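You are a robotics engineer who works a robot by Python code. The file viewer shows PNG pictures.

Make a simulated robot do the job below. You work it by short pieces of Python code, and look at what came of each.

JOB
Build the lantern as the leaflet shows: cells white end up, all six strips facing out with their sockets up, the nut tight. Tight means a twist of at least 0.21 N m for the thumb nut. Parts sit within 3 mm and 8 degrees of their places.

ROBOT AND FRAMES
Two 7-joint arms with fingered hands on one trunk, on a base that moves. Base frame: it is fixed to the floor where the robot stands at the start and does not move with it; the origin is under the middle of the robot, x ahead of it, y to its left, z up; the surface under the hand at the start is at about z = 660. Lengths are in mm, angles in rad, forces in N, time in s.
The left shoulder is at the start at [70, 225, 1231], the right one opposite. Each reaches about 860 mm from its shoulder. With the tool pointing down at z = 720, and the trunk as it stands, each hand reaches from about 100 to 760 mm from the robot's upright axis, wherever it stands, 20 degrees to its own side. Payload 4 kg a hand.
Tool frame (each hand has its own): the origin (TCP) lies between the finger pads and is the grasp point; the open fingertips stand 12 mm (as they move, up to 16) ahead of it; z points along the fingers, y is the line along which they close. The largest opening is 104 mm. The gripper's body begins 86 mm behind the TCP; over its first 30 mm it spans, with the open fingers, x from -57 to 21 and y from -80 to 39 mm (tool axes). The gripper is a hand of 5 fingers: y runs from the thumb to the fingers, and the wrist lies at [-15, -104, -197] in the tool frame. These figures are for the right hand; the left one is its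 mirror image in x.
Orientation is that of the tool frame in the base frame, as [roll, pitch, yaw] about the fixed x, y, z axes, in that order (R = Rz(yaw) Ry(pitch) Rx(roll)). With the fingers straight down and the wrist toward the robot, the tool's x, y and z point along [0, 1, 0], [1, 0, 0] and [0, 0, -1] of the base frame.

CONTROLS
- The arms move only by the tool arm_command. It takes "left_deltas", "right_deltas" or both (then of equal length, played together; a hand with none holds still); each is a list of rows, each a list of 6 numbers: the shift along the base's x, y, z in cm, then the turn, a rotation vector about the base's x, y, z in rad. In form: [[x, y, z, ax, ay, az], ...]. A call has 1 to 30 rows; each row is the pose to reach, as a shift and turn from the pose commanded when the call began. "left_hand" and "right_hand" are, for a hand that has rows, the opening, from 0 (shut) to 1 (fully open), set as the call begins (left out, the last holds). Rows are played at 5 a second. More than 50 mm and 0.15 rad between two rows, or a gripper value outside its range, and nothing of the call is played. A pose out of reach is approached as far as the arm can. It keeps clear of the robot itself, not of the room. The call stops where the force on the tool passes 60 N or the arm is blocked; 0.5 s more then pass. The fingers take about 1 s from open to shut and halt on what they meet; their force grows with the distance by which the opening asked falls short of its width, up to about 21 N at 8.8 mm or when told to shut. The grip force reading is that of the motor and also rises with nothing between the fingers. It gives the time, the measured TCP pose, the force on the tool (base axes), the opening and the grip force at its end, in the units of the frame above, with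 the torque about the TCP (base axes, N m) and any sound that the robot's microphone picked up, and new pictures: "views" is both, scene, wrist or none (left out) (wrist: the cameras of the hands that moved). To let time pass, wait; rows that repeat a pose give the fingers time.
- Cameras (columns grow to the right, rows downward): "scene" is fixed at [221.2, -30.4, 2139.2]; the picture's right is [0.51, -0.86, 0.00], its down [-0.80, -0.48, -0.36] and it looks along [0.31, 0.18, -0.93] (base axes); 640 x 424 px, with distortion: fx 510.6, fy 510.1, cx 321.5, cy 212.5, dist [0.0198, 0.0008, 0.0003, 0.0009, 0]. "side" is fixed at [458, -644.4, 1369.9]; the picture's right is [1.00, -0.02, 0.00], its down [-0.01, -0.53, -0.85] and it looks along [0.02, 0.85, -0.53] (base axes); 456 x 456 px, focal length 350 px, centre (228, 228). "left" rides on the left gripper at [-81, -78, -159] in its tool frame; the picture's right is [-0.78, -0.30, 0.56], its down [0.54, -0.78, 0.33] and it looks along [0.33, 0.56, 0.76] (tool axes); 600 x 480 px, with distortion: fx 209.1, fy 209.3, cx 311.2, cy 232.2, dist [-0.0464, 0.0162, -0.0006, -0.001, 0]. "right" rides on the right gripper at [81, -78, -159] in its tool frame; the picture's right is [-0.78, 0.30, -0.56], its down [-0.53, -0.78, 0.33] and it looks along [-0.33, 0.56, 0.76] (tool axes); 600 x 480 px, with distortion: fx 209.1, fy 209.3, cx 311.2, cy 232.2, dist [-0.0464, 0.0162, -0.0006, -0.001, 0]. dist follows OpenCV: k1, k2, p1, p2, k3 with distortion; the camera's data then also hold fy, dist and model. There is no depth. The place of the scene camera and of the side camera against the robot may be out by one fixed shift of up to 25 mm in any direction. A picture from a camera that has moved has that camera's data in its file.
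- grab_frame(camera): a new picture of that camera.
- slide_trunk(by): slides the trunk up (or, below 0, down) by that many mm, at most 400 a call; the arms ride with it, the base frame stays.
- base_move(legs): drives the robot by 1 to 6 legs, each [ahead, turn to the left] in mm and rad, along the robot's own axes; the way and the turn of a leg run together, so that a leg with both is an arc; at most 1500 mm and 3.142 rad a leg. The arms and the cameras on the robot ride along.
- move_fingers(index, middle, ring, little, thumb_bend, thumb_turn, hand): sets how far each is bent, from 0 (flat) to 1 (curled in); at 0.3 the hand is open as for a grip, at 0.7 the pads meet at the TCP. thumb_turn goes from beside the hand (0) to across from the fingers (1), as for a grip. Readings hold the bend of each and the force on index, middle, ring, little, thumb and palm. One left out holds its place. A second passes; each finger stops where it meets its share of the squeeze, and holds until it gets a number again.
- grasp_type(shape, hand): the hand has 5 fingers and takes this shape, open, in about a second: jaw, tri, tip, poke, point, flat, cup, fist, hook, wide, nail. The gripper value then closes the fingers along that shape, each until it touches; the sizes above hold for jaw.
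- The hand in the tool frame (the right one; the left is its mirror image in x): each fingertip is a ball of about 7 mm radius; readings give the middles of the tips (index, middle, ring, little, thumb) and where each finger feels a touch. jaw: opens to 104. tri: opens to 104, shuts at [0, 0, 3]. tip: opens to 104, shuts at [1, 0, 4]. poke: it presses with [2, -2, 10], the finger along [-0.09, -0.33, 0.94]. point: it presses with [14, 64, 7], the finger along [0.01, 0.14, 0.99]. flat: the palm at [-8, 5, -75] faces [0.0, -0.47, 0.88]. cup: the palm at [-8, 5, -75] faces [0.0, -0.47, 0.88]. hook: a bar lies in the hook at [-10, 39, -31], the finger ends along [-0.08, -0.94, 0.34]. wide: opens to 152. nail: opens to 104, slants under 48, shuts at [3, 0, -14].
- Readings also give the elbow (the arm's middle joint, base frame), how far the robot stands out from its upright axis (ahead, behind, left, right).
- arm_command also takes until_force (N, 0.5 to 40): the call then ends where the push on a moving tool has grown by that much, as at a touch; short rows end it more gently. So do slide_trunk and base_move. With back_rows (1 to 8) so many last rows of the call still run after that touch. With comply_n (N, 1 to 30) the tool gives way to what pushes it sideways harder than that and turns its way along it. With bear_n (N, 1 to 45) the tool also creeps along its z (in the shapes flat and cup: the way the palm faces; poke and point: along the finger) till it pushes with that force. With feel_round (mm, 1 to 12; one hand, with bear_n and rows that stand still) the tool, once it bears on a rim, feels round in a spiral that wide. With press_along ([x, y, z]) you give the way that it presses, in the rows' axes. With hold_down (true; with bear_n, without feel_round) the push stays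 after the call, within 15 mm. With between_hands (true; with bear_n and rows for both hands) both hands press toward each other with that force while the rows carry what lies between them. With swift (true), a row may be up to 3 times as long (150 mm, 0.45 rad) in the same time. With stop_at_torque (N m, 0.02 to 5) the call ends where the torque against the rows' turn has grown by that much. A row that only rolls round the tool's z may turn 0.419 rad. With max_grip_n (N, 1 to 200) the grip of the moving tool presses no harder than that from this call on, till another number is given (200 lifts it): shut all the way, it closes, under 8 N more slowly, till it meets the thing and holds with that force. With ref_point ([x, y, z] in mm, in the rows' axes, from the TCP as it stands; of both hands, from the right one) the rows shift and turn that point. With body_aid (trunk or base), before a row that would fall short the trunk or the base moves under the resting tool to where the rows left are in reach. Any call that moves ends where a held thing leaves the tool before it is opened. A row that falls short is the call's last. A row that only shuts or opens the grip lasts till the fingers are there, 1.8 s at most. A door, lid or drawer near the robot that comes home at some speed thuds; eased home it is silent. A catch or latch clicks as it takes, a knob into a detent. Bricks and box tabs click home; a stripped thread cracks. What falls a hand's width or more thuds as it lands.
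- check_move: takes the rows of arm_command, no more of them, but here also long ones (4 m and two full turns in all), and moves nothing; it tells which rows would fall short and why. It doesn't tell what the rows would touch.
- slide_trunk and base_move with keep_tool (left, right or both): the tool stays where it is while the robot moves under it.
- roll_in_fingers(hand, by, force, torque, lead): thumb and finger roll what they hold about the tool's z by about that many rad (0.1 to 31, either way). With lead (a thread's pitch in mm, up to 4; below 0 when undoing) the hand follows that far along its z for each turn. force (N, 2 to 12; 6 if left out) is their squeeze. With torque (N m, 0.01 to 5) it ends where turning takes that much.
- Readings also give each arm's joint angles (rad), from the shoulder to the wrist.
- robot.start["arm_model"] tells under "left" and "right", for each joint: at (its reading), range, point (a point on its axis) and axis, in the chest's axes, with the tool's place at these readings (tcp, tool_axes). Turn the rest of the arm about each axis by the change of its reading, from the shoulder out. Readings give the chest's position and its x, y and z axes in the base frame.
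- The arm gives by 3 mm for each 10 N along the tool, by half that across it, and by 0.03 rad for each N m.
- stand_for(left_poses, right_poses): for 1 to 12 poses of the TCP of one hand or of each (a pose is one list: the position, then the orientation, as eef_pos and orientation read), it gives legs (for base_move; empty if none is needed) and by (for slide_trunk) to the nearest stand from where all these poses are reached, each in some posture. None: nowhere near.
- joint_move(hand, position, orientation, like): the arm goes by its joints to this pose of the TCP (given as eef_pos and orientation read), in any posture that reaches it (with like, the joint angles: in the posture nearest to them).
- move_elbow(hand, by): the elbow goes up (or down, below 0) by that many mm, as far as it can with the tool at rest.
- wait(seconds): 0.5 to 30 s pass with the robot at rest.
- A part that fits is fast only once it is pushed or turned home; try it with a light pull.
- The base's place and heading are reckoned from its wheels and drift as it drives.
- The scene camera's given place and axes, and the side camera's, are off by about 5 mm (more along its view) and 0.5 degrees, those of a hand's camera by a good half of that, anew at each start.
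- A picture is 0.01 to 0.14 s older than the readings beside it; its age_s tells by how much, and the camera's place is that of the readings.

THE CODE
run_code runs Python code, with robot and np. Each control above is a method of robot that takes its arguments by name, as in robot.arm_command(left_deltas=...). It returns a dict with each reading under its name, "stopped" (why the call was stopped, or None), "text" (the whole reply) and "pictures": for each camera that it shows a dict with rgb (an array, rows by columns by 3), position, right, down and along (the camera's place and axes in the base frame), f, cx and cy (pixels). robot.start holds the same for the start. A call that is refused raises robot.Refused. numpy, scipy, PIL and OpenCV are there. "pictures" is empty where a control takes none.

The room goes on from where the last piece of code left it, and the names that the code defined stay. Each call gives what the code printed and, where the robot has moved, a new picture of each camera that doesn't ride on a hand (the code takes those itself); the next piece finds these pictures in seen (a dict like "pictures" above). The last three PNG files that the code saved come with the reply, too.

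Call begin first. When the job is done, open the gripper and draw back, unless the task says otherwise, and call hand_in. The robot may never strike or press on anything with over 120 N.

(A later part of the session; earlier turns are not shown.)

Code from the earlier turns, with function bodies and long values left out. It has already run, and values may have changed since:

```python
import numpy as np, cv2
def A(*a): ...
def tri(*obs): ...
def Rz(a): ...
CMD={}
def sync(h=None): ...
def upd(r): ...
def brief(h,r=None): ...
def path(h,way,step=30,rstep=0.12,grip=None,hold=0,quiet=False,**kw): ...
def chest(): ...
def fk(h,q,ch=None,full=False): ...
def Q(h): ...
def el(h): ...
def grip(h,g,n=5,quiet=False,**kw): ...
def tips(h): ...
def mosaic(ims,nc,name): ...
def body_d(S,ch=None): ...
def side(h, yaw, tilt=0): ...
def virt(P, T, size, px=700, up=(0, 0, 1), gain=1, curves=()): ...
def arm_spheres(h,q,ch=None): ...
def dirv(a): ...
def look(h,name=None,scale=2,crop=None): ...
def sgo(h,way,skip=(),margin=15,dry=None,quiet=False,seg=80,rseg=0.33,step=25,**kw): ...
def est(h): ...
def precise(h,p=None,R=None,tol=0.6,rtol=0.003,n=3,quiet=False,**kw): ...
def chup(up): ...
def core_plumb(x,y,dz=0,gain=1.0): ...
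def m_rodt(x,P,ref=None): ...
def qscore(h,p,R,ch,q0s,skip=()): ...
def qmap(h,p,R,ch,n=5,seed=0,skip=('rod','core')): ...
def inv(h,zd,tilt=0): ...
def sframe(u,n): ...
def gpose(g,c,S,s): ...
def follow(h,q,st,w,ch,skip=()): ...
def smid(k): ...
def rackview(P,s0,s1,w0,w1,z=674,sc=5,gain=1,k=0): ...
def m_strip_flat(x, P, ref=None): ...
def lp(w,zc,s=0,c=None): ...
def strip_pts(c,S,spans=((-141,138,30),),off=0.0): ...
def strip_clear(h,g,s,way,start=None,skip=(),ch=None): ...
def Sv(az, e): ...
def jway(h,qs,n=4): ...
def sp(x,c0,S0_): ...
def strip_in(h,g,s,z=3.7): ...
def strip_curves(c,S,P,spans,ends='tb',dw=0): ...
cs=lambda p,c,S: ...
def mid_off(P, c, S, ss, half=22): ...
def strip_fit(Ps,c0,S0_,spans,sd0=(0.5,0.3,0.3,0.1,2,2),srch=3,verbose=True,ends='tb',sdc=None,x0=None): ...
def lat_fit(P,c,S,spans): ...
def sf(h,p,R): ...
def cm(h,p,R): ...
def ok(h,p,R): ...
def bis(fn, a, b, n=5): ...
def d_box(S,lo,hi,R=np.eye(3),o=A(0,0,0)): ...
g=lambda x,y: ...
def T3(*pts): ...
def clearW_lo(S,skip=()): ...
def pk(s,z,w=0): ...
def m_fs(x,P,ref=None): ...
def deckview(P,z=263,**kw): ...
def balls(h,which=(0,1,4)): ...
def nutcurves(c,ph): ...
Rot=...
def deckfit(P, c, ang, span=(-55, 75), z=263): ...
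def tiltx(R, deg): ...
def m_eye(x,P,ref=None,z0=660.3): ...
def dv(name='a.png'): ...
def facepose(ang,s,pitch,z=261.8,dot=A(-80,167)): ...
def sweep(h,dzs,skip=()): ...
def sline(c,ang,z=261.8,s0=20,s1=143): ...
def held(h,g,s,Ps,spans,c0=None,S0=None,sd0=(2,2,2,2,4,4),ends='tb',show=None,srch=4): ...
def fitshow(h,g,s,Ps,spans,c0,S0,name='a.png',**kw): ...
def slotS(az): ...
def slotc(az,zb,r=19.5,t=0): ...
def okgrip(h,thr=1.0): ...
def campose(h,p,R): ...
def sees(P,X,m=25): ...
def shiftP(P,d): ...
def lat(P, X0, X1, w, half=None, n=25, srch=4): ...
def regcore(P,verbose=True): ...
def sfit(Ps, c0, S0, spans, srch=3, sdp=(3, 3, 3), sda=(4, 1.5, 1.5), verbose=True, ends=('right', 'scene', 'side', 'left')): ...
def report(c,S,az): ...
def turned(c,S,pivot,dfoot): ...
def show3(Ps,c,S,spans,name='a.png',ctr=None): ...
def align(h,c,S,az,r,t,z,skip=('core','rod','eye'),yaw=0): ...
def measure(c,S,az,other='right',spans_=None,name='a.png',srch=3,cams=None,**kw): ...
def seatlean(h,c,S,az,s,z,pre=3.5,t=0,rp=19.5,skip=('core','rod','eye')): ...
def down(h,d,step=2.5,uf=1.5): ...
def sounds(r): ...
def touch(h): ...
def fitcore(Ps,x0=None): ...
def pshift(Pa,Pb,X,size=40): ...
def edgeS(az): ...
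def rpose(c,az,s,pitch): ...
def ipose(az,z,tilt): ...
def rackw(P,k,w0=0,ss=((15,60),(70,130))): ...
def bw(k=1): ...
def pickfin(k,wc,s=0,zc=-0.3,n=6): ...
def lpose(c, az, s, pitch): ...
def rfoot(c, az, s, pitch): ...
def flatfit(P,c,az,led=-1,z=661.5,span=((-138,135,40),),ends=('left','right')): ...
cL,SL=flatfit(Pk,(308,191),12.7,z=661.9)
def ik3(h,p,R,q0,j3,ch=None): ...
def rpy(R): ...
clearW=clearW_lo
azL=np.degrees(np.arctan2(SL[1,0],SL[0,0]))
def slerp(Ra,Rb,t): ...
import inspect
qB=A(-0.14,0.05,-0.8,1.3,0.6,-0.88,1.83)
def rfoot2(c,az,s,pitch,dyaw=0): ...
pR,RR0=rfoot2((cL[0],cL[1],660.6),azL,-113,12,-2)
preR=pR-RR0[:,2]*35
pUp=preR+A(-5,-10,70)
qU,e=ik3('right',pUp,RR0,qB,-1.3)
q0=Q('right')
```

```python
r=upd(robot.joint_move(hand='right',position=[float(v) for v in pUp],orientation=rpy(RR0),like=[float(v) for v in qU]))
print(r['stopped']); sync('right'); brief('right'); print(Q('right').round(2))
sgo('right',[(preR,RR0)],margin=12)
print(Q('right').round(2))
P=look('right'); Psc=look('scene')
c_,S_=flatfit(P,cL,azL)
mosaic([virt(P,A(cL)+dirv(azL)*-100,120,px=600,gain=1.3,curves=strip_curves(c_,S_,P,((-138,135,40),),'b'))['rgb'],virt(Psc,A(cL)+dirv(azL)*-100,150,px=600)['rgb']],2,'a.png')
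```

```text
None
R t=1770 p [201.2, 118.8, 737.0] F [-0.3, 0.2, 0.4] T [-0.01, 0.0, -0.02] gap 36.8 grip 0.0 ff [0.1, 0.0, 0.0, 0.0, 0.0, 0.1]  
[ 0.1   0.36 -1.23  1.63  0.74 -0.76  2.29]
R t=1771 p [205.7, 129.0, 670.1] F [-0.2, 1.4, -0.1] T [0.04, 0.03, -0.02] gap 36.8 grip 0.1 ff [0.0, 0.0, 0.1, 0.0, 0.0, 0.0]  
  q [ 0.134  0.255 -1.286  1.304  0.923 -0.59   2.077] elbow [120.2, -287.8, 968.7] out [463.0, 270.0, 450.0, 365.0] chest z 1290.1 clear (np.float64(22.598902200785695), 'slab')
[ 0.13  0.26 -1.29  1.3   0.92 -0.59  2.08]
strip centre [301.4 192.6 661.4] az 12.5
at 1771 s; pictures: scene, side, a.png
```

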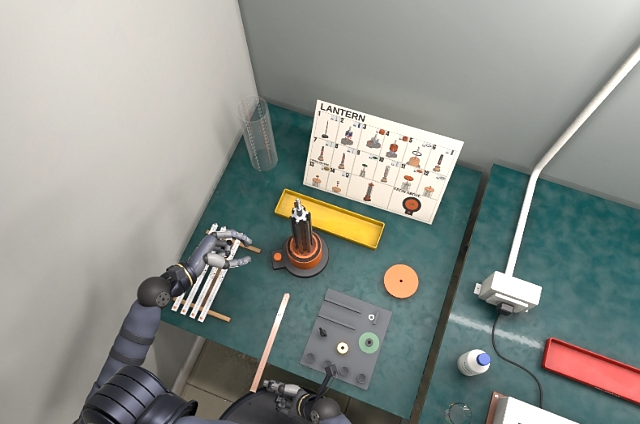

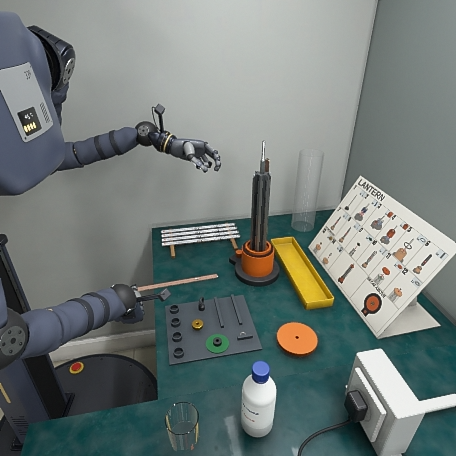

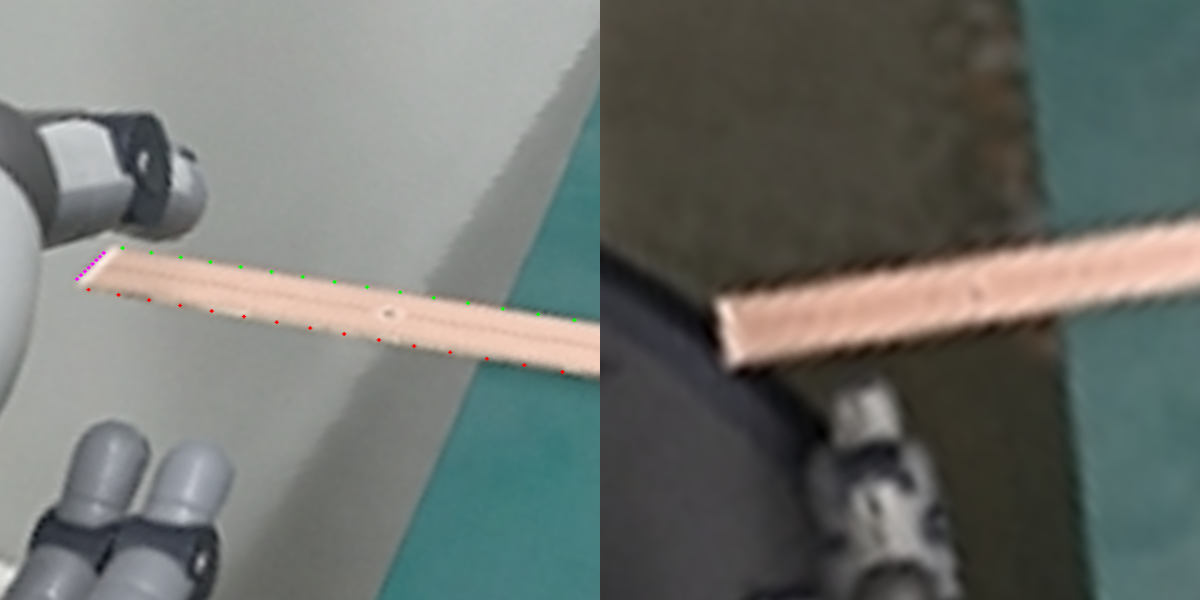

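```python
Pl=look('left'); Psd=look('side')
sp={'right':((-138,135,40),),'scene':((-138,135,40),),'left':((-60,135,30),),'side':((-60,135,30),)}
c2,S2=sfit([P,Psc],c_,S_,sp,srch=4,sdp=(4,3,1.5),sda=(2,0.4,2),ends=('right','scene'))
print(c2.round(1),S2[:,0].round(3),S2[:,2].round(3),'foot',(c2-S2[:,0]*141.7).round(1))
mosaic([virt(p_,A(cL)+dirv(azL)*0,330,px=640,gain=1.3,curves=strip_curves(c2,S2,p_,((-138,135,40),),'b'))['rgb'] for p_ in (P,Psc,Pl)],3,'a.png')
print(balls('right').round(1))
```

```text
fit [ 3.27  4.3  -2.88 -2.78 -0.33 -0.54  0.05  0.13] n 172 med px 0.01
[305.2 190.4 663.5] [0.974 0.226 0.01 ] [ 0.021 -0.045 -0.999] foot [167.2 158.4 662. ]
Traceback (most recent call last):
  File "code323", line 6, in <module>
    print(balls('right').round(1))
          ^^^^^^^^^^^^^^^^^^^^
AttributeError: 'list' object has no attribute 'round'. Did you mean: 'count'?
at 1771 s; pictures: a.png
```

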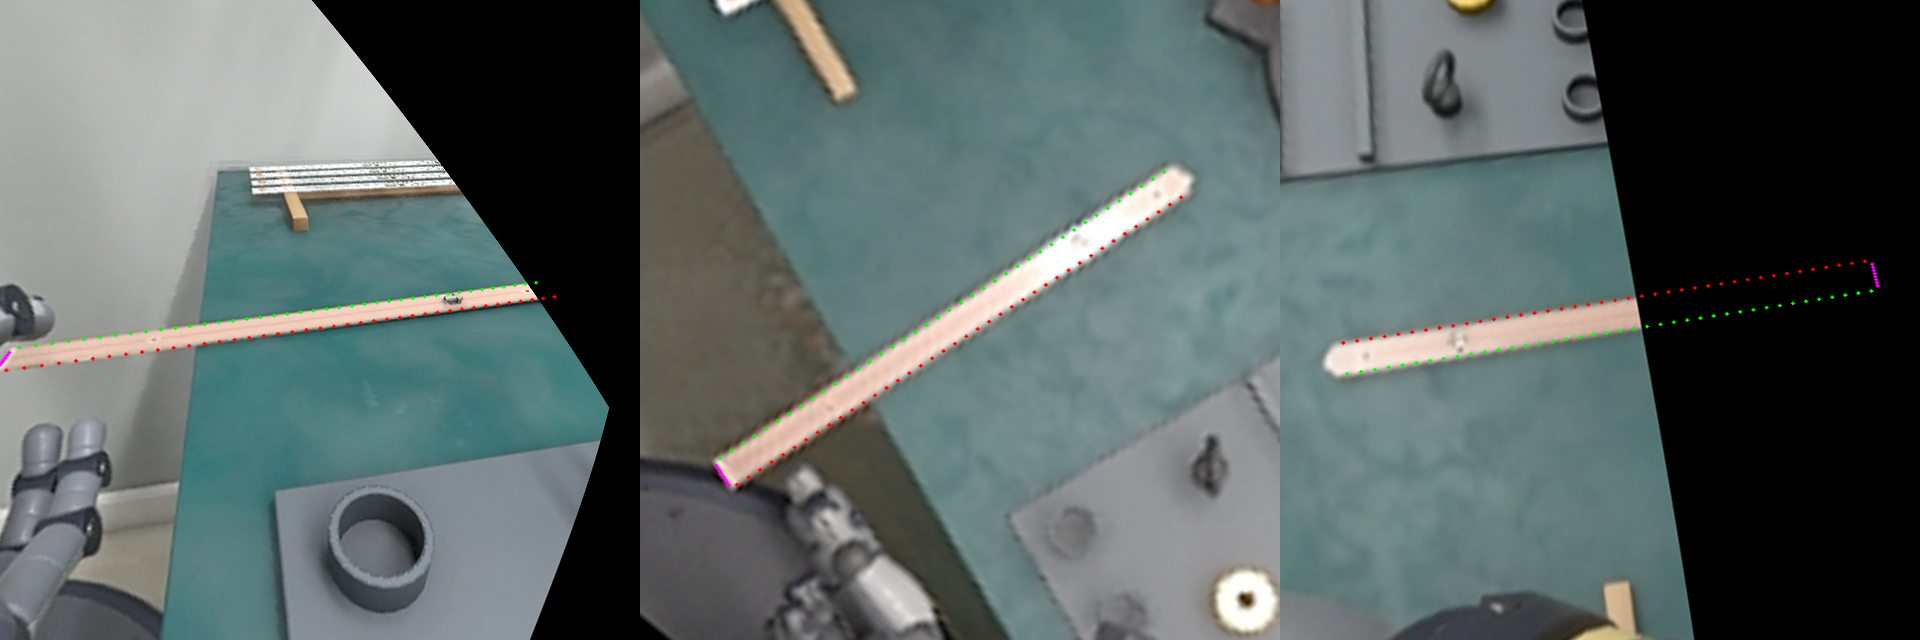

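```python
az2=np.degrees(np.arctan2(S2[1,0],S2[0,0])); cg=c2+S2[:,0]*-110; print(cg,az2)
pR,RR0=rfoot2((c2[0],c2[1],661.6),az2,-110,12,-1.5); pR=pR+dirv(az2+90)*1.0
print(pR)
precise('right',pR,RR0,margin=10)
P2=look('right')
c3,S3=sfit([P,P2],c2,S2,sp,srch=3,sdp=(4,4,4),sda=(2,0.4,2),ends=('right','scene'))
print(c3.round(1),S3[:,0].round(3),S3[:,2].round(3),'foot',(c3-S3[:,0]*141.7).round(1))
pe,Re=est('right')
for cc,SS in ((c2,S2),(c3,S3)):
    g=cc+SS[:,0]*((pe-cc)@SS[:,0]); print('s',((pe-cc)@SS[:,0]).round(1),'strip in tool',((g-pe)@Re).round(1))
print(tips('right').round(1))
mosaic([virt(p_,cg,120,px=640,gain=1.3,curves=strip_curves(c3,S3,p_,((-138,135,40),),'b'))['rgb'] for p_ in (P,P2,look('scene'))],3,'a.png')
```

```text
[198.042 165.542 662.36 ] 13.075953435019258
[198.537 162.969 662.369]
precise right 2 [198.5 163.  662.4] err [0.76 0.07 0.76] [ 0.07 -0.11 -0.01]
fit [-3.11 -5.36  3.3   1.35  0.24  0.32  0.07  0.11] n 166 med px 0.03
[301.2 194.  660.5] [0.975 0.221 0.014] [ 0.019 -0.021 -1.   ] foot [163.  162.7 658.5]
s -109.3 strip in tool [-0.1  0.2  2.8]
s -106.2 strip in tool [-0.1  2.5  8.4]
[[  7.7  24.3   4. ]
 [ -8.9  24.7   4.3]
 [-25.   -6.9 -54.6]
 [-36.   -8.  -61.1]
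 [ -0.9 -26.2   3.7]]
at 1774 s; pictures: scene, side, a.png
```

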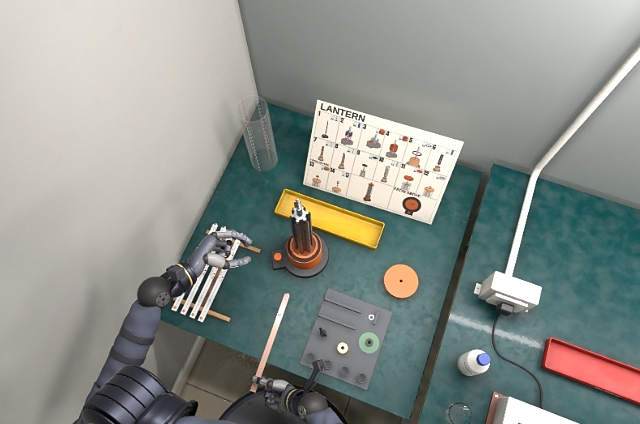

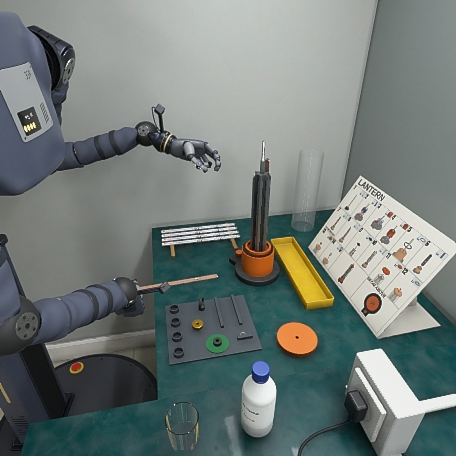

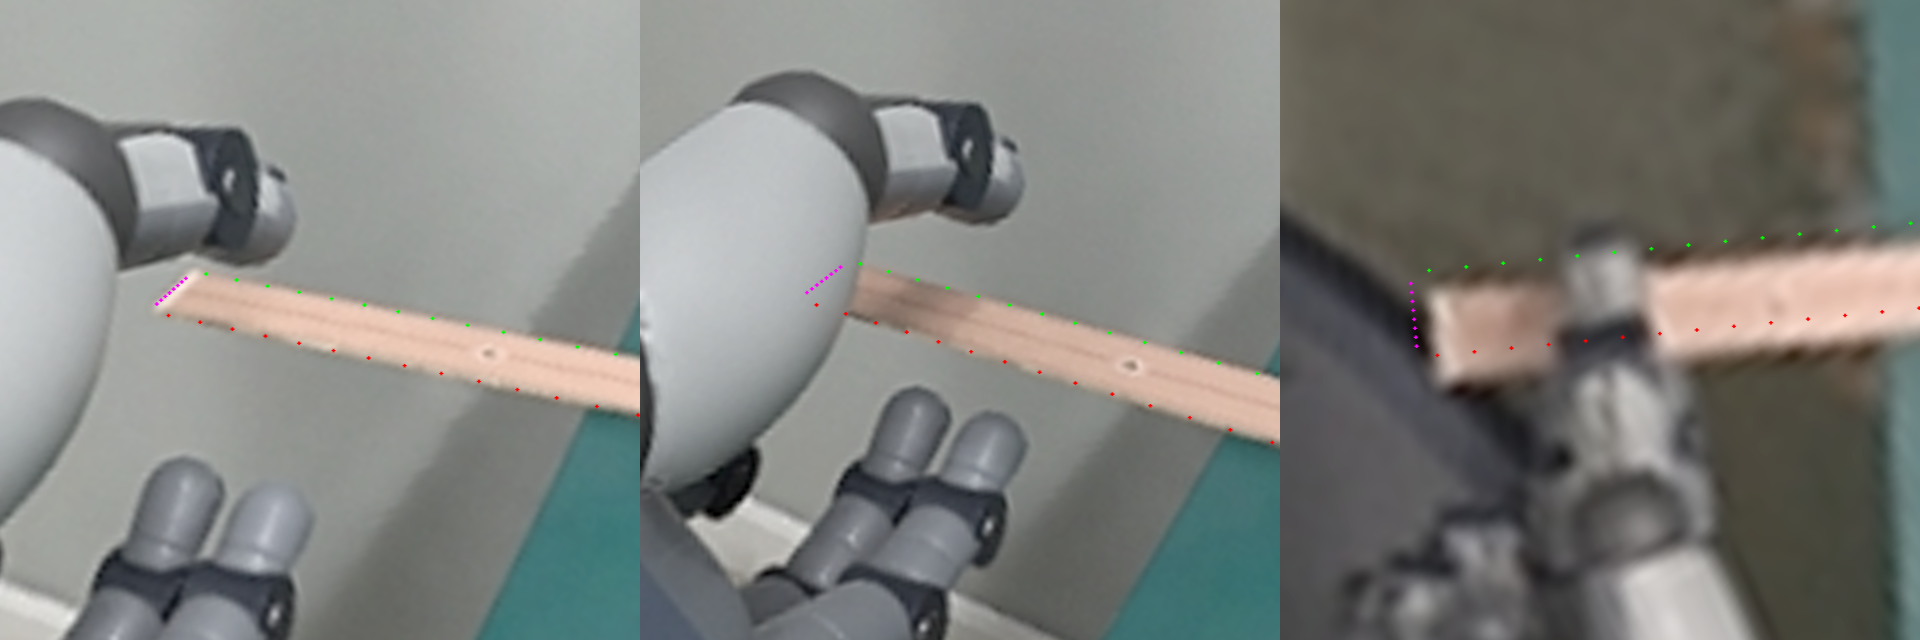

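```python
grip('right',0.15,n=4,max_grip_n=6)
P3=look('right')
grip('right',0.0,n=8,max_grip_n=6); print(touch('right'))
P4=look('right'); Psc=look('scene')
c4,S4=sfit([P4],c2,S2,{'right':((-100,110,40),)},srch=3,sdp=(0.1,3,1),sda=(4,1,2),ends=())
pe,Re=est('right'); g=c4+S4[:,0]*((pe-c4)@S4[:,0]); print('strip in tool',((g-pe)@Re).round(1),(Re.T@S4).round(3))
mosaic([virt(p_,cg,120,px=640,gain=1.3,curves=strip_curves(c4,S4,p_,((-138,135,40),),'b'))['rgb'] for p_ in (P3,P4,Psc)],3,'a.png')
```

```text
R t=1776 p [198.5, 162.7, 662.3] F [-1.2, 0.6, 0.5] T [0.0, 0.0, -0.02] gap 15.2 grip 0.0 ff [0.1, 0.0, 0.1, 0.0, 0.0, 0.0]  
R t=1778 p [198.5, 162.7, 662.3] F [0.0, -0.1, 0.3] T [-0.01, -0.01, 0.0] gap 0.0 grip 5.6 ff [1.4, 4.5, 0.0, 0.0, 6.1, 0.1]  
[[1.4, 4.5, 0.0, 0.0, 6.1, 0.1], [[8.0, 5.7, 3.2], [-9.3, 4.7, 5.2], [-25.8, -5.0, -64.7], [-36.3, -5.8, -68.8], [-0.2, -7.0, 3.4]], [[8.5, 0.3, 3.1], [-8.6, -0.7, 4.3], None, None, [0.1, -2.5, 3.5]]]
fit [ 0.   -3.48 -0.28 -3.4   0.32  0.99 -0.06] n 77 med px 0.01
strip in tool [-0.  -0.8  5.6] [[ 1.     0.007  0.015]
 [-0.016  0.101  0.995]
 [ 0.005 -0.995  0.101]]
at 1778 s; pictures: scene, side, a.png
```

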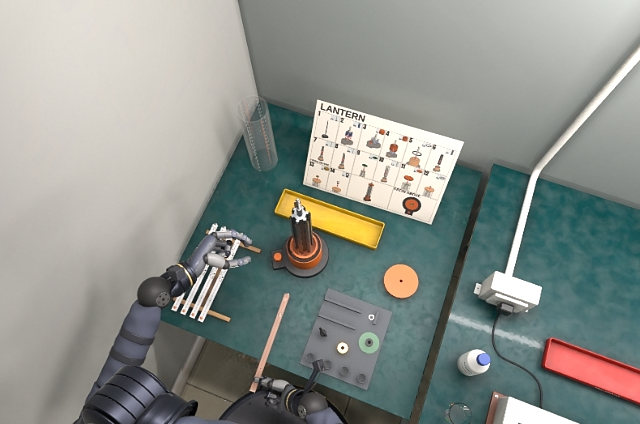

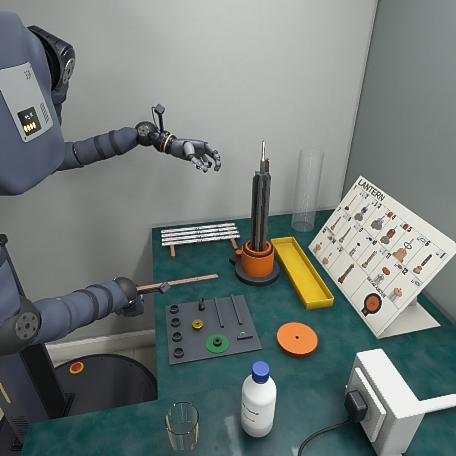

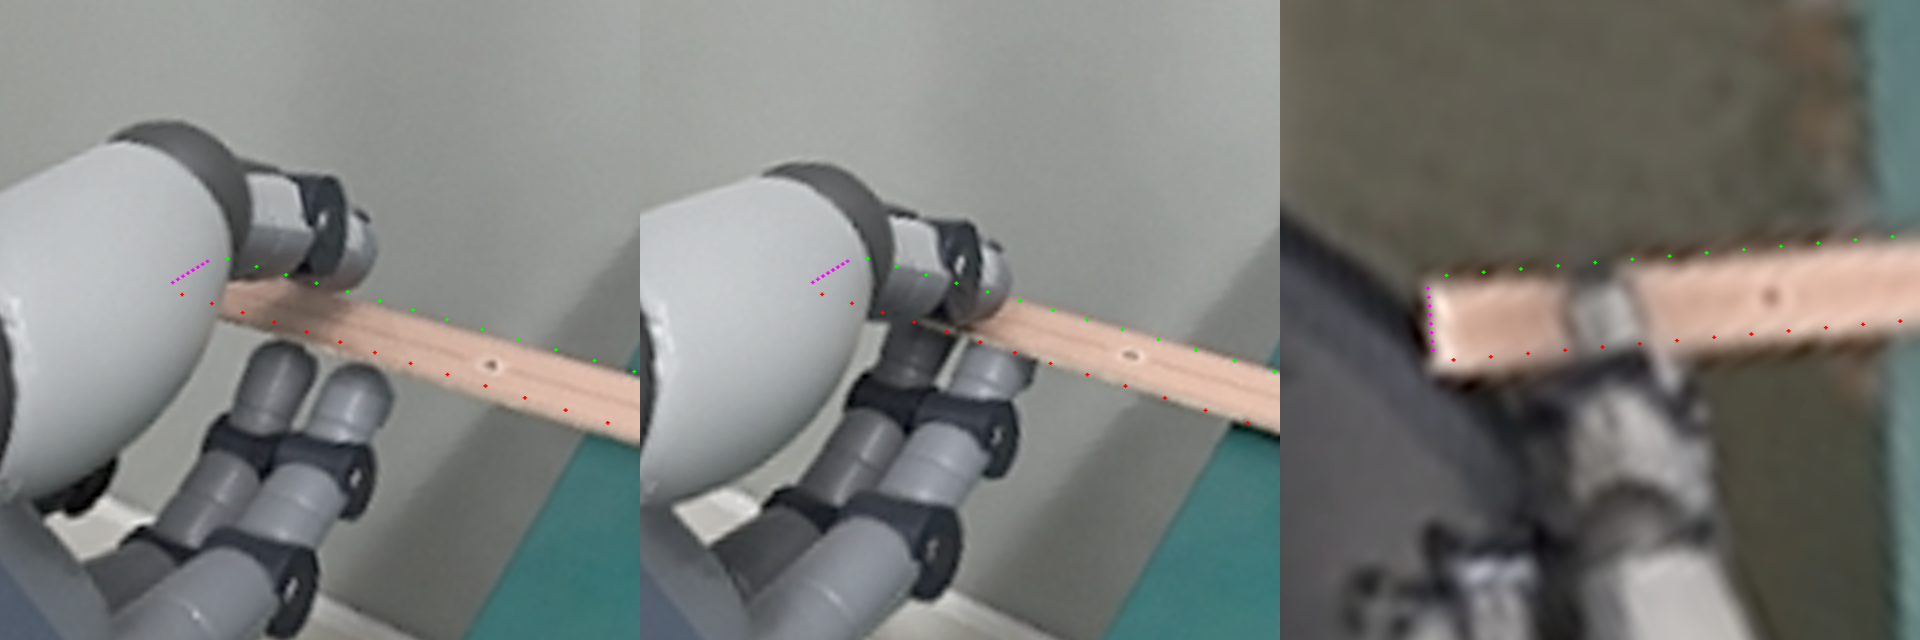

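```python
pe,Re=CMD['right']
path('right',[(pe+A(0,0,12),Re)],step=2,hold=2)
print(touch('right'))
P4=look('right')
c5,S5=strip_in('right','N_face',-108,5)
c5,S5=sfit([P4],c5,S5,{'right':((-100,110,40),)},srch=4,sdp=(0.1,3,1),sda=(6,1,2),ends=())
pe,Re=est('right'); g=c5+S5[:,0]*((pe-c5)@S5[:,0]); print('strip in tool',((g-pe)@Re).round(1),(Re.T@S5).round(3))
mosaic([virt(p_,c5,330,px=640,gain=1.3,curves=strip_curves(c5,S5,p_,((-138,135,40),),'b'))['rgb'] for p_ in (P4,look('side'))],2,'a.png')
pe,Re=CMD['right']
Rup=side('right',105,0)
wayU=[(pe+A(0,-10,70),Re),(A(300,110,810),slerp(Re,Rup,0.5)),(A(400,90,850),Rup)]
print(strip_clear('right','N_face',-108,wayU[1:],start=wayU[0]))
sgo('right',wayU,dry=(Q('right'),CMD['right'],None))
```

```text
R t=1780 p [198.9, 162.3, 674.6] F [1.1, -0.1, -0.4] T [-0.04, -0.03, 0.0] gap 0.0 grip 5.8 ff [1.7, 4.8, 0.1, 0.1, 6.5, 0.1]  
[[1.7, 4.8, 0.1, 0.1, 6.5, 0.1], [[8.0, 5.7, 3.2], [-7.5, 5.5, 4.2], [-25.2, -4.7, -65.0], [-36.2, -5.8, -70.5], [-0.2, -7.0, 3.4]], [[9.1, 0.8, 2.9], [-7.5, 0.0, 3.8], None, None, [0.3, -1.9, 2.7]]]
fit [ 0.   -2.82 -0.59  6.01 -1.69 -0.11  0.04] n 80 med px 0.02
strip in tool [-0.   0.4  7.9] [[ 1.     0.    -0.03 ]
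 [ 0.029  0.105  0.994]
 [ 0.003 -0.994  0.105]]
(72.4, 'housing')
dry [400.  90. 850.] (24.9, 'slab') 0.0 elbow moves [] [ 0.46  0.42 -1.4   1.25  0.33  0.58  1.82] elbow [ 209. -339. 1014.] arm/body 76 148
at 1780 s; pictures: scene, side, a.png
```

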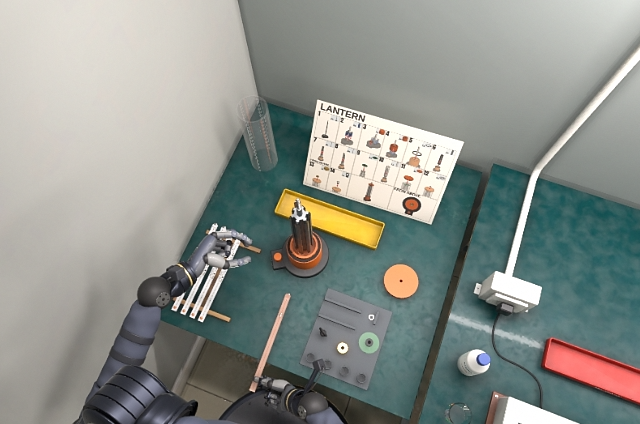

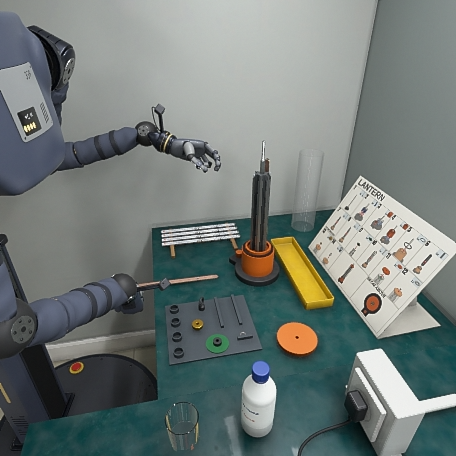

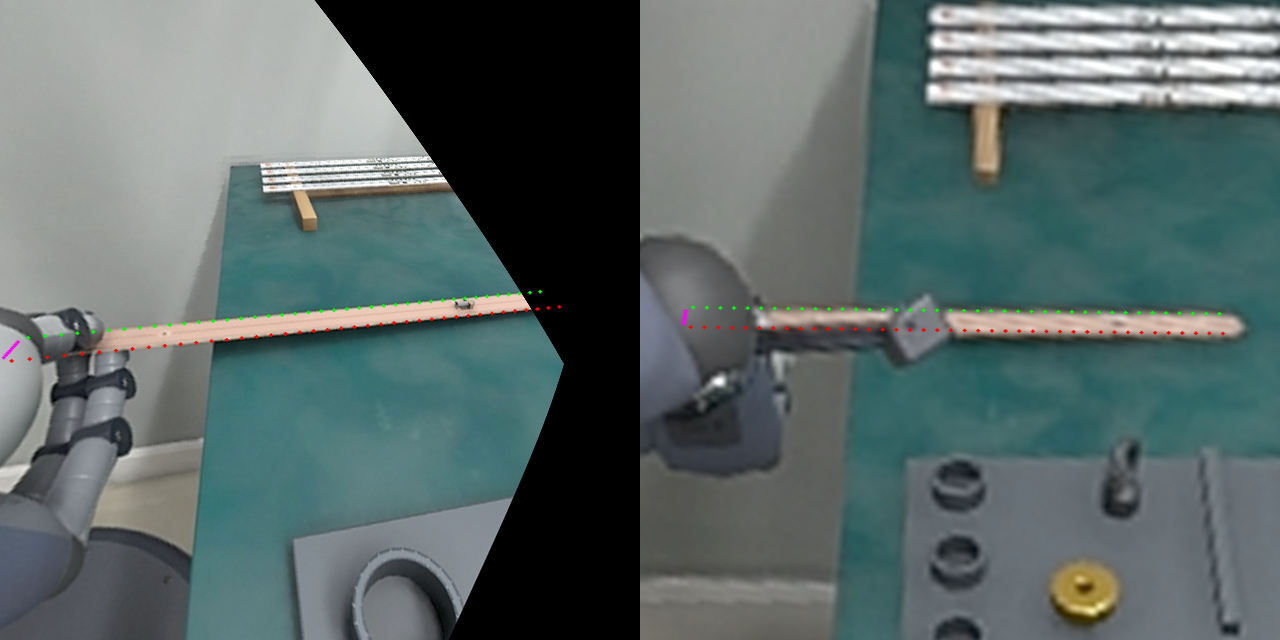

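```python
for w in wayU:
    sgo('right',[w],step=15,quiet=True)
    print(Q('right').round(2),touch('right')[0],est('right')[0].round())
    assert touch('right')[0][4]>3
print(touch('right'))
```

```text
[ 0.11  0.28 -1.25  1.59  0.7  -0.79  2.34] [3.3, 3.1, 0.0, 0.0, 6.2, 0.0] [198. 154. 743.]
[ 0.21  0.49 -1.28  1.68  0.55 -0.24  1.98] [3.2, 3.3, 0.0, 0.0, 6.4, 0.0] [300. 109. 811.]
[ 0.46  0.42 -1.41  1.25  0.33  0.58  1.82] [2.7, 3.4, 0.1, 0.0, 6.2, 0.0] [401.  89. 850.]
[[2.7, 3.4, 0.1, 0.0, 6.2, 0.0], [[8.8, 7.0, 4.5], [-9.1, 5.1, 5.5], [-24.8, -3.8, -66.1], [-36.2, -5.8, -70.5], [0.1, -7.7, 2.1]], [[9.8, 1.8, 4.1], [-7.4, -0.5, 4.2], None, None, [-0.8, -0.8, 3.8]]]
at 1787 s; pictures: scene, side
```

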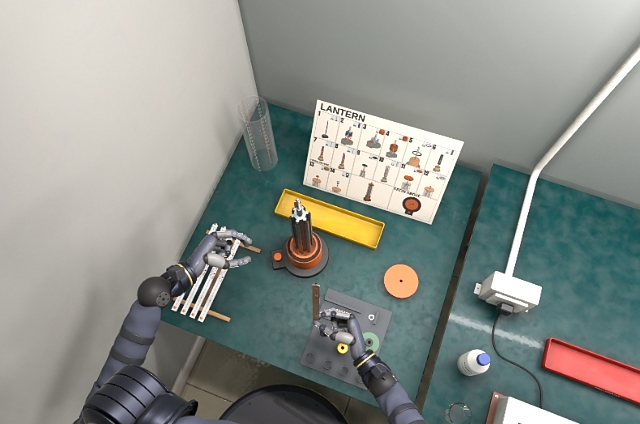

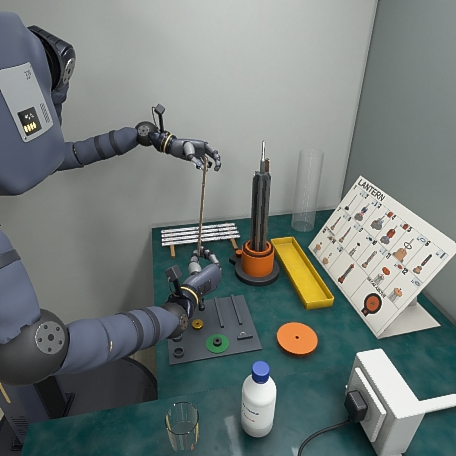

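```python
cS,SS=strip_in('right','N_face',-108,4.5)
Pr=look('right')
cS,SS=sfit([Pr],cS,SS,{'right':((-95,30,30),)},srch=4,sdp=(0.1,2,0.5),sda=(6,2,2),ends=())
print(cS.round(1),SS.round(3))
pL,RLh=gpose('L_face',cS,SS,118)
preL=pL-RLh[:,2]*50
wayL=[(A(415,230,1060),side('left',-65,10)),(preL,RLh)]
res=sgo('left',wayL,dry=(Q('left'),CMD['left'],None))
res=sgo('left',[(pL,RLh)],dry=res[:3])
az=344.3
pI,RI=gpose('L_face',slotc(az,1020,r=36),slotS(az),118); print(pI)
for up in (110,150,190):
    ch=chup(up)
    res2=sgo('left',[(A(480,130,1279),side('left',-90,0)),(A(600,170,1279),RI),(pI,RI)],dry=(res[0],(pL+A(0,0,up),RLh),ch))
    pD,_=gpose('L_face',slotc(az,1052-118-141.7),slotS(az),118)
    res3=sgo('left',[(pD,RI)],dry=res2[:3],skip=('core','rod','eye'))
```

```text
fit [ 0.    3.08  0.18  1.72  0.91 -0.25  0.02] n 30 med px 0.50
[398.4  90.3 957.6] [[-0.015  0.29   0.957]
 [ 0.    -0.957  0.29 ]
 [ 1.     0.005  0.014]]
dry [ 381.  142. 1075.] (77.0, 'lwall') 0 elbow moves [] [-0.56  0.21  0.19  2.34  1.57 -0.65  0.36] elbow [ -82.  298. 1006.] arm/body 107 97
dry [ 396.   94. 1076.] (101.1, 'column') 0 elbow moves [] [-0.49  0.15  0.03  2.34  1.32 -0.6   0.48] elbow [-64. 274. 992.] arm/body 101 75
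[ 607.404  235.028 1279.7  ]
dry [ 607.  235. 1280.] (94.6, 'lwall') 0.0 elbow moves [] [ 0.67  0.49  0.03  1.17  1.9  -1.42  0.33] elbow [ 269.  381. 1184.] arm/body 98 221
dry [ 592.  239. 1052.] (-3.9, 'tops') 0.0 elbow moves [] [ 0.76  0.38 -0.01  0.3   1.87 -1.6  -0.46] elbow [ 298.  347. 1191.] arm/body 93 209
dry [ 607.  235. 1280.] (96.6, 'lwall') 0.0 elbow moves [] [ 0.64  0.48  0.01  1.1   1.92 -1.42  0.22] elbow [ 263.  378. 1217.] arm/body 100 215
dry [ 592.  239. 1052.] (-5.2, 'tops') 0.332 elbow moves [] [ 0.64  0.39 -0.09  0.44  1.99 -1.53 -0.44] elbow [ 270.  349. 1205.] arm/body 98 194
dry [ 607.  235. 1280.] (96.6, 'lwall') 0.0 elbow moves [] [ 0.62  0.47 -0.01  1.01  1.94 -1.43  0.1 ] elbow [ 260.  374. 1252.] arm/body 100 210
dry [ 592.  239. 1052.] (-14.2, 'tops') 0.167 elbow moves [] [ 0.77  0.36 -0.25  0.09  2.11 -1.6  -0.65] elbow [ 303.  336. 1271.] arm/body 103 204
at 1787 s; pictures: none, as the robot has not moved
```

```python
grip('left',0.35,n=3,max_grip_n=7)
for w in wayL: sgo('left',[w],quiet=True)
brief('left'); el('left')
Pl=look('left'); Pr=look('right'); Psd=look('side'); Psc=look('scene')
cS,SS=strip_in('right','N_face',-108,4.5)
def showS(Ps,c,S,name='a.png',ctr=None,size=330):
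    mosaic([virt(p_,c if ctr is None else ctr,size,px=480,gain=1.3,curves=strip_curves(c,S,p_,((-138,135,30),),'b'))['rgb'] for p_ in Ps],4,name)
showS([Pl,Pr,Psd,Psc],cS,SS)
mosaic([Pl['rgb'],Pr['rgb']],2,'b.png')
```

```text
L t=1788 p [429.9, 301.1, 1000.5] F [-0.1, -0.1, -0.6] T [-0.03, 0.0, 0.02] gap 34.0 grip 0.1 ff [0.1, 0.1, 0.0, 0.0, 0.0, 0.1]  
L t=1792 p [379.8, 141.3, 1075.3] F [-0.3, 0.5, -0.5] T [0.02, 0.0, 0.01] gap 34.5 grip 0.0 ff [0.0, 0.0, 0.1, 0.0, 0.1, 0.1]  
  q [-0.557  0.223  0.185  2.334  1.58  -0.639  0.354] elbow [-77.1, 302.9, 1007.1] out [464.0, 270.0, 363.0, 414.0] chest z 1289.7 clear (np.float64(107.7960995252568), 'column')
at 1792 s; pictures: scene, side, a.png, b.png
```

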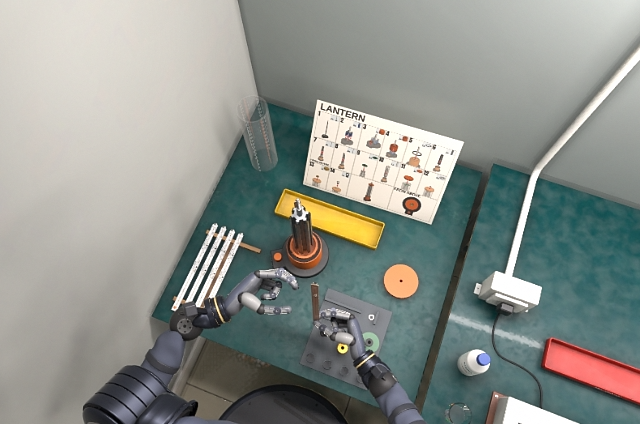

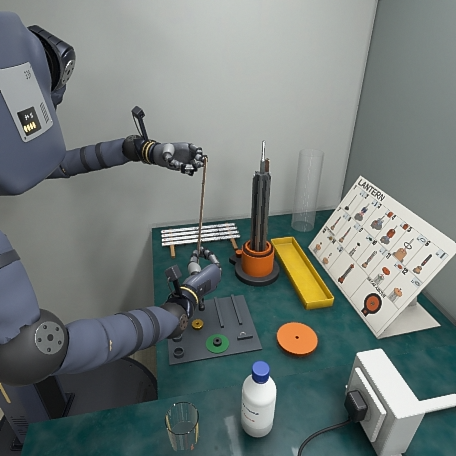

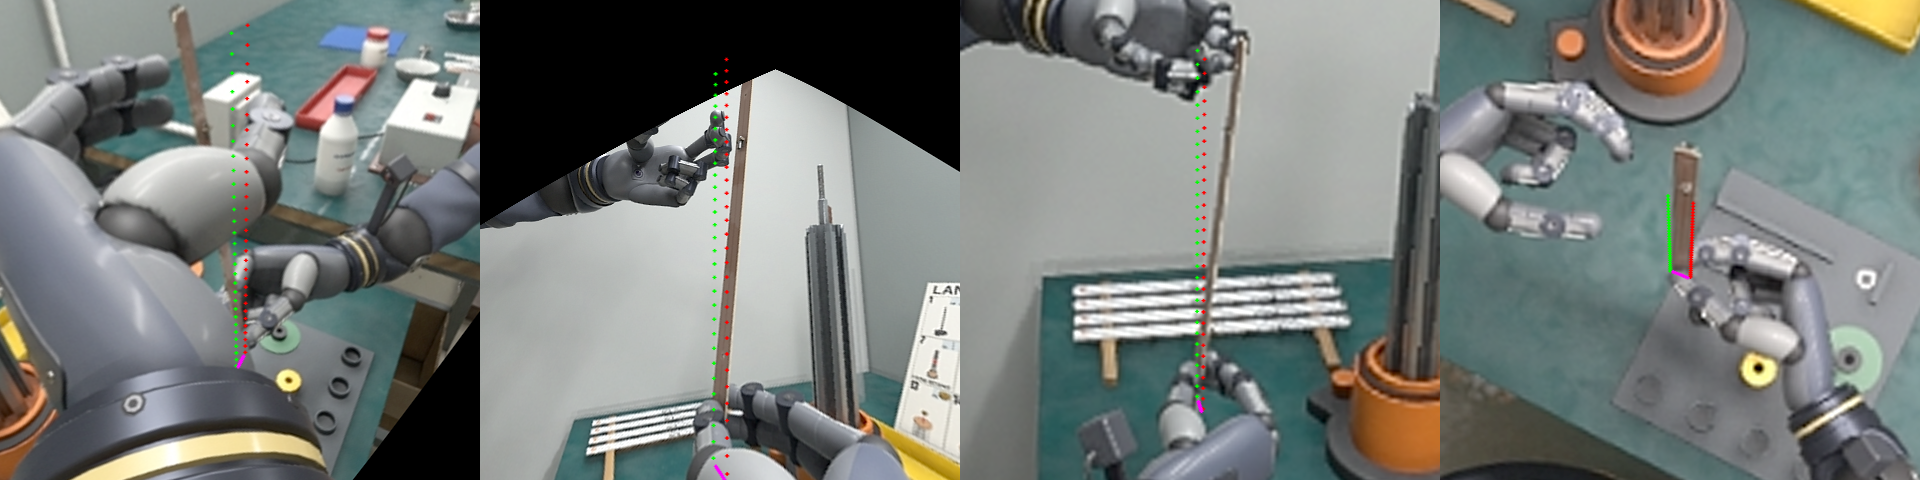

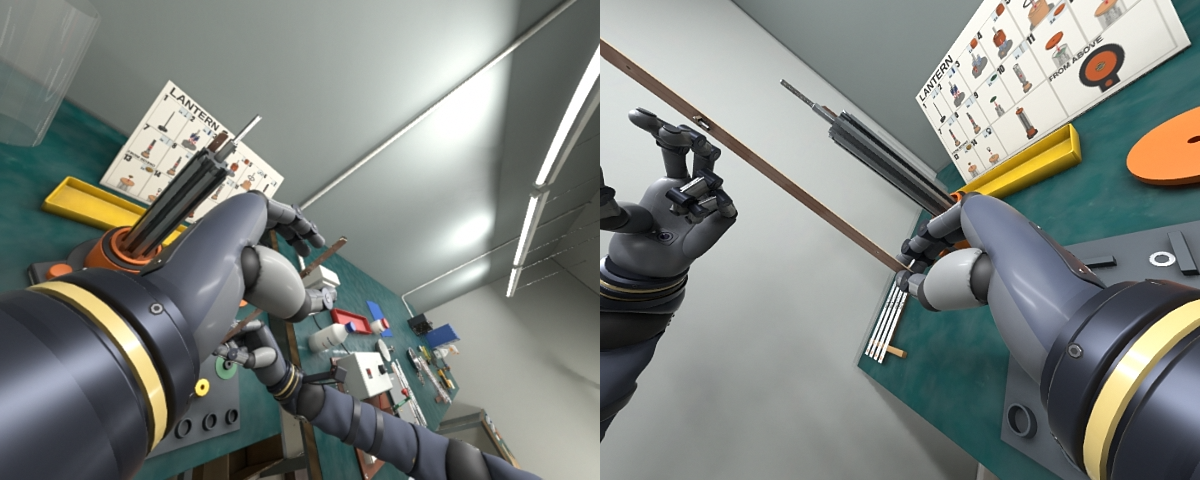

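```python
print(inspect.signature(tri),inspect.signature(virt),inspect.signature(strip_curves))
def sinit(h,g,s,z=4.5):
    # strip pose from the finger positions (lean from the two finger tips)
    c,S=strip_in(h,g,s,z); pe,Re=est(h); T=tips(h); d=T[0]-T[1]
    a=np.arctan2(d[1],abs(d[0]))*np.sign(d[0]); dR=Rot.from_rotvec(Re[:,2]*a).as_matrix(); piv=pe+Re[:,2]*z
    return piv+dR@(c-piv),dR@S
c0,S0=sinit('right','N_face',-108)
print(c0,S0[:,0])
showS([Pl,Pr,Psd,Psc],c0,S0)
```

```text
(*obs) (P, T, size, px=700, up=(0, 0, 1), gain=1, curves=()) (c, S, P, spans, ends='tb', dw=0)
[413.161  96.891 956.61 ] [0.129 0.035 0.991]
at 1792 s; pictures: a.png
```

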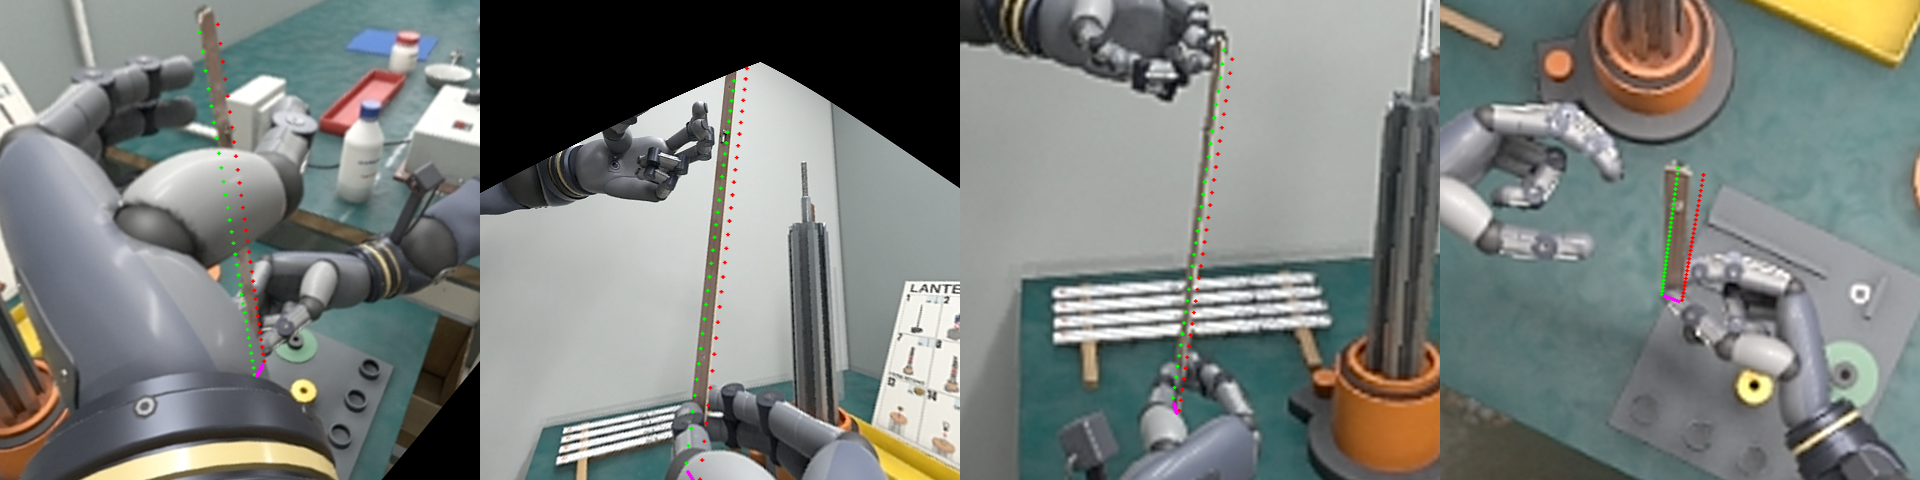

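```python
V=[virt(p_,c0,330,px=480) for p_ in (Pl,Psd,Psc)]
top=tri((V[0],(204,10)),(V[1],(258,35)),(V[2],(237,166))); print(top)
top=A(top[0]) if isinstance(top,tuple) else A(top)
pe,Re=est('right'); piv=pe+Re[:,2]*4.5
print(np.linalg.norm(top-piv))
S1=sframe(top-piv,S0[:,2]); c1=top-S1[:,0]*143
spH={'right':((-95,110,40),),'left':((85,135,14),),'side':((-70,125,30),),'scene':((-100,130,30),)}
cS,SS=sfit([Pl,Pr,Psd,Psc],c1,S1,spH,srch=3,sdp=(0.1,2,2),sda=(6,1.5,1.5),ends=())
print(cS.round(1),SS.round(3))
showS([Pl,Pr,Psd,Psc],cS,SS)
showS([Pl,Pr,Psd,Psc],cS,SS,'b.png',ctr=cS+SS[:,0]*110,size=100)
```

```text
(array([ 425.234,  108.84 , 1100.623]), array([0.3, 1.3, 1.1]))
252.87765646082605
fit [ 0.    1.13 -2.35 -0.65 -0.51 -0.25 -1.75  0.04 -0.72 -0.41] n 225 med px 0.02
[409.6  99.1 958.8] [[ 0.11   0.254  0.961]
 [ 0.069 -0.966  0.247]
 [ 0.992  0.039 -0.124]]
at 1792 s; pictures: a.png, b.png
```

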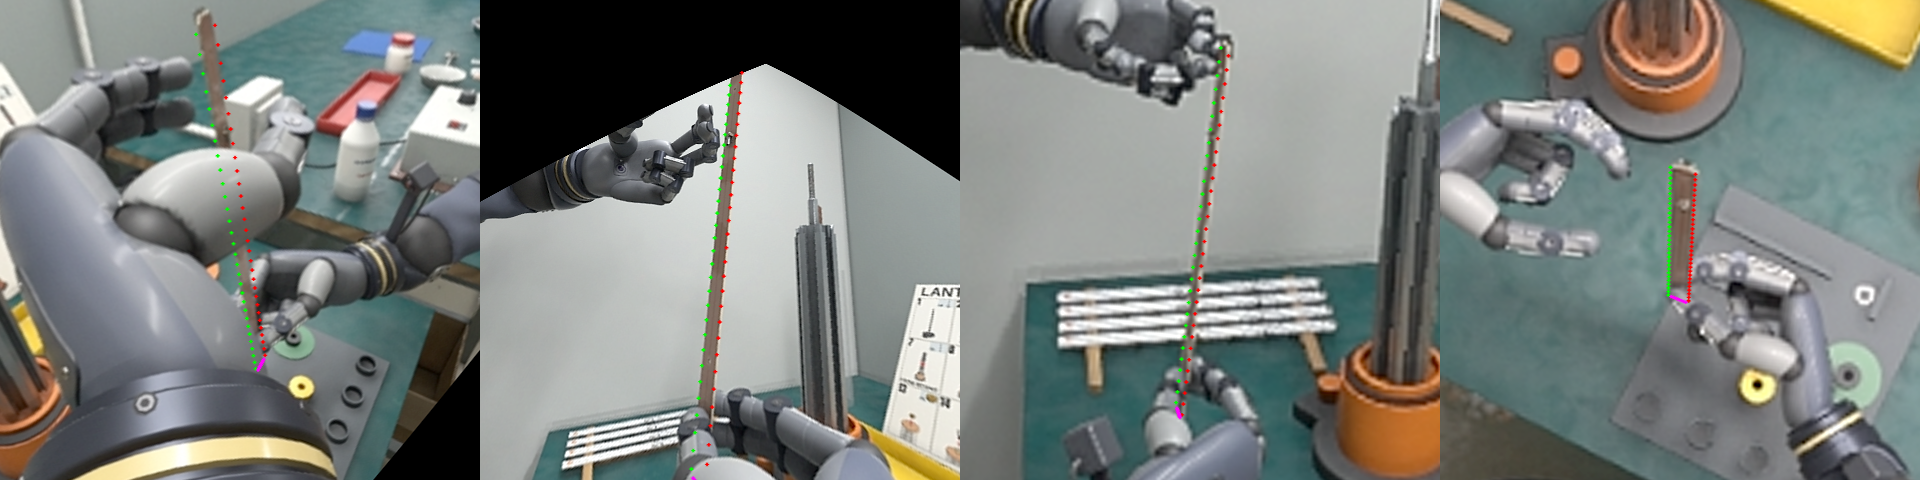

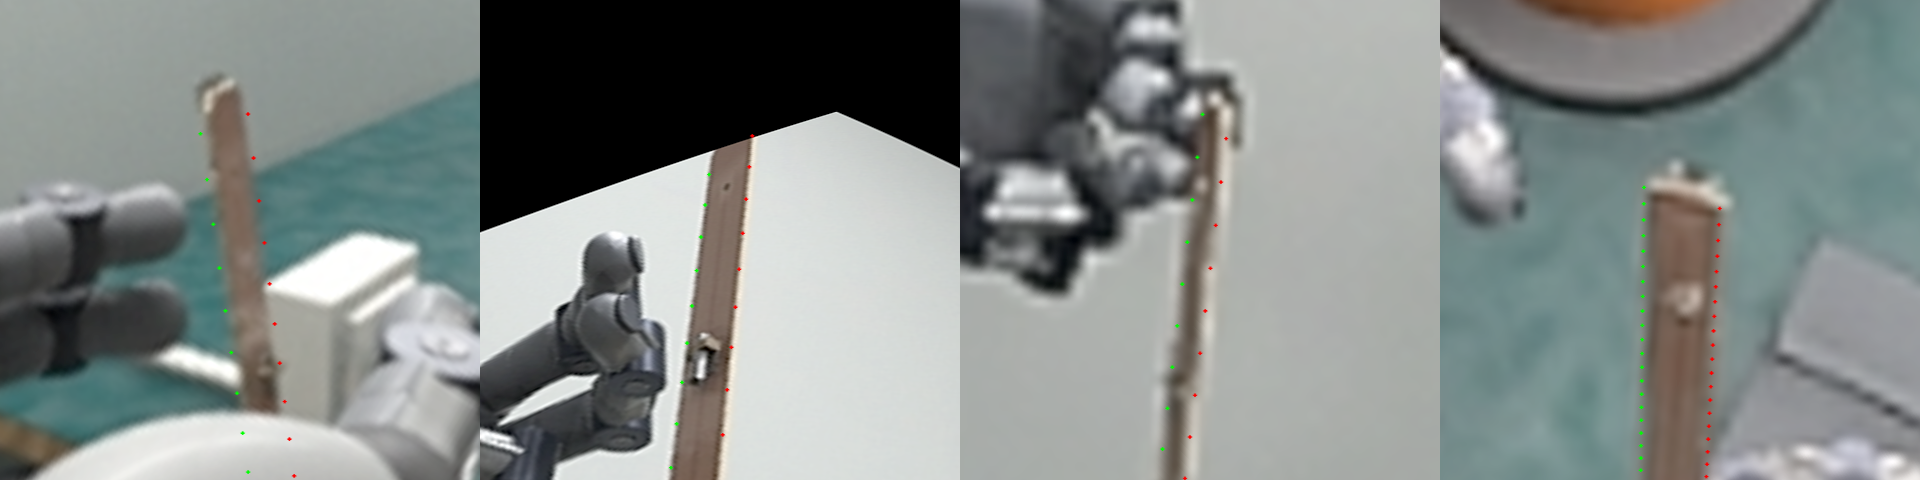

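```python
pL,RLh=gpose('L_face',cS,SS,119)
sgo('left',[(pL-RLh[:,2]*30,RLh)],quiet=True)
precise('left',pL,RLh,tol=0.6,step=8)
brief('right')
Pl=look('left'); Pr=look('right'); Psd=look('side'); Psc=look('scene')
def dots(h): return [np.array(balls(h))[[0,1,4]]]
def showB(Ps,c,S,h,name='b.png',s=118,size=100):
    mosaic([virt(p_,c+S[:,0]*s,size,px=480,gain=1.3,curves=strip_curves(c,S,p_,((-138,135,60),),'b')+dots(h))['rgb'] for p_ in Ps],4,name)
showB([Pl,Pr,Psd,Psc],cS,SS,'left')
```

```text
precise left 2 [ 421.8  110.7 1076.7] err [0.18 0.79 0.18] [-0.01 -0.03 -0.12]
R t=1797 p [399.9, 89.2, 850.1] F [0.2, -0.4, 0.3] T [0.0, 0.0, 0.03] gap 0.0 grip 6.6 ff [2.9, 3.6, 0.0, 0.0, 6.5, 0.0]  
Traceback (most recent call last):
  File "code332", line 9, in <module>
    showB([Pl,Pr,Psd,Psc],cS,SS,'left')
    ~~~~~^^^^^^^^^^^^^^^^^^^^^^^^^^^^^^
  File "code332", line 8, in showB
    mosaic([virt(p_,c+S[:,0]*s,size,px=480,gain=1.3,curves=strip_curves(c,S,p_,((-138,135,60),),'b')+dots(h))['rgb'] for p_ in Ps],4,name)
                                                                                                     ~~~~^^^
  File "code332", line 6, in dots
    def dots(h): return [np.array(balls(h))[[0,1,4]]]
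                         ~~~~~~~~~~~~~~~~~~^^^^^^^^^
IndexError: index 4 is out of bounds for axis 0 with size 3
at 1797 s; pictures: scene, side
```

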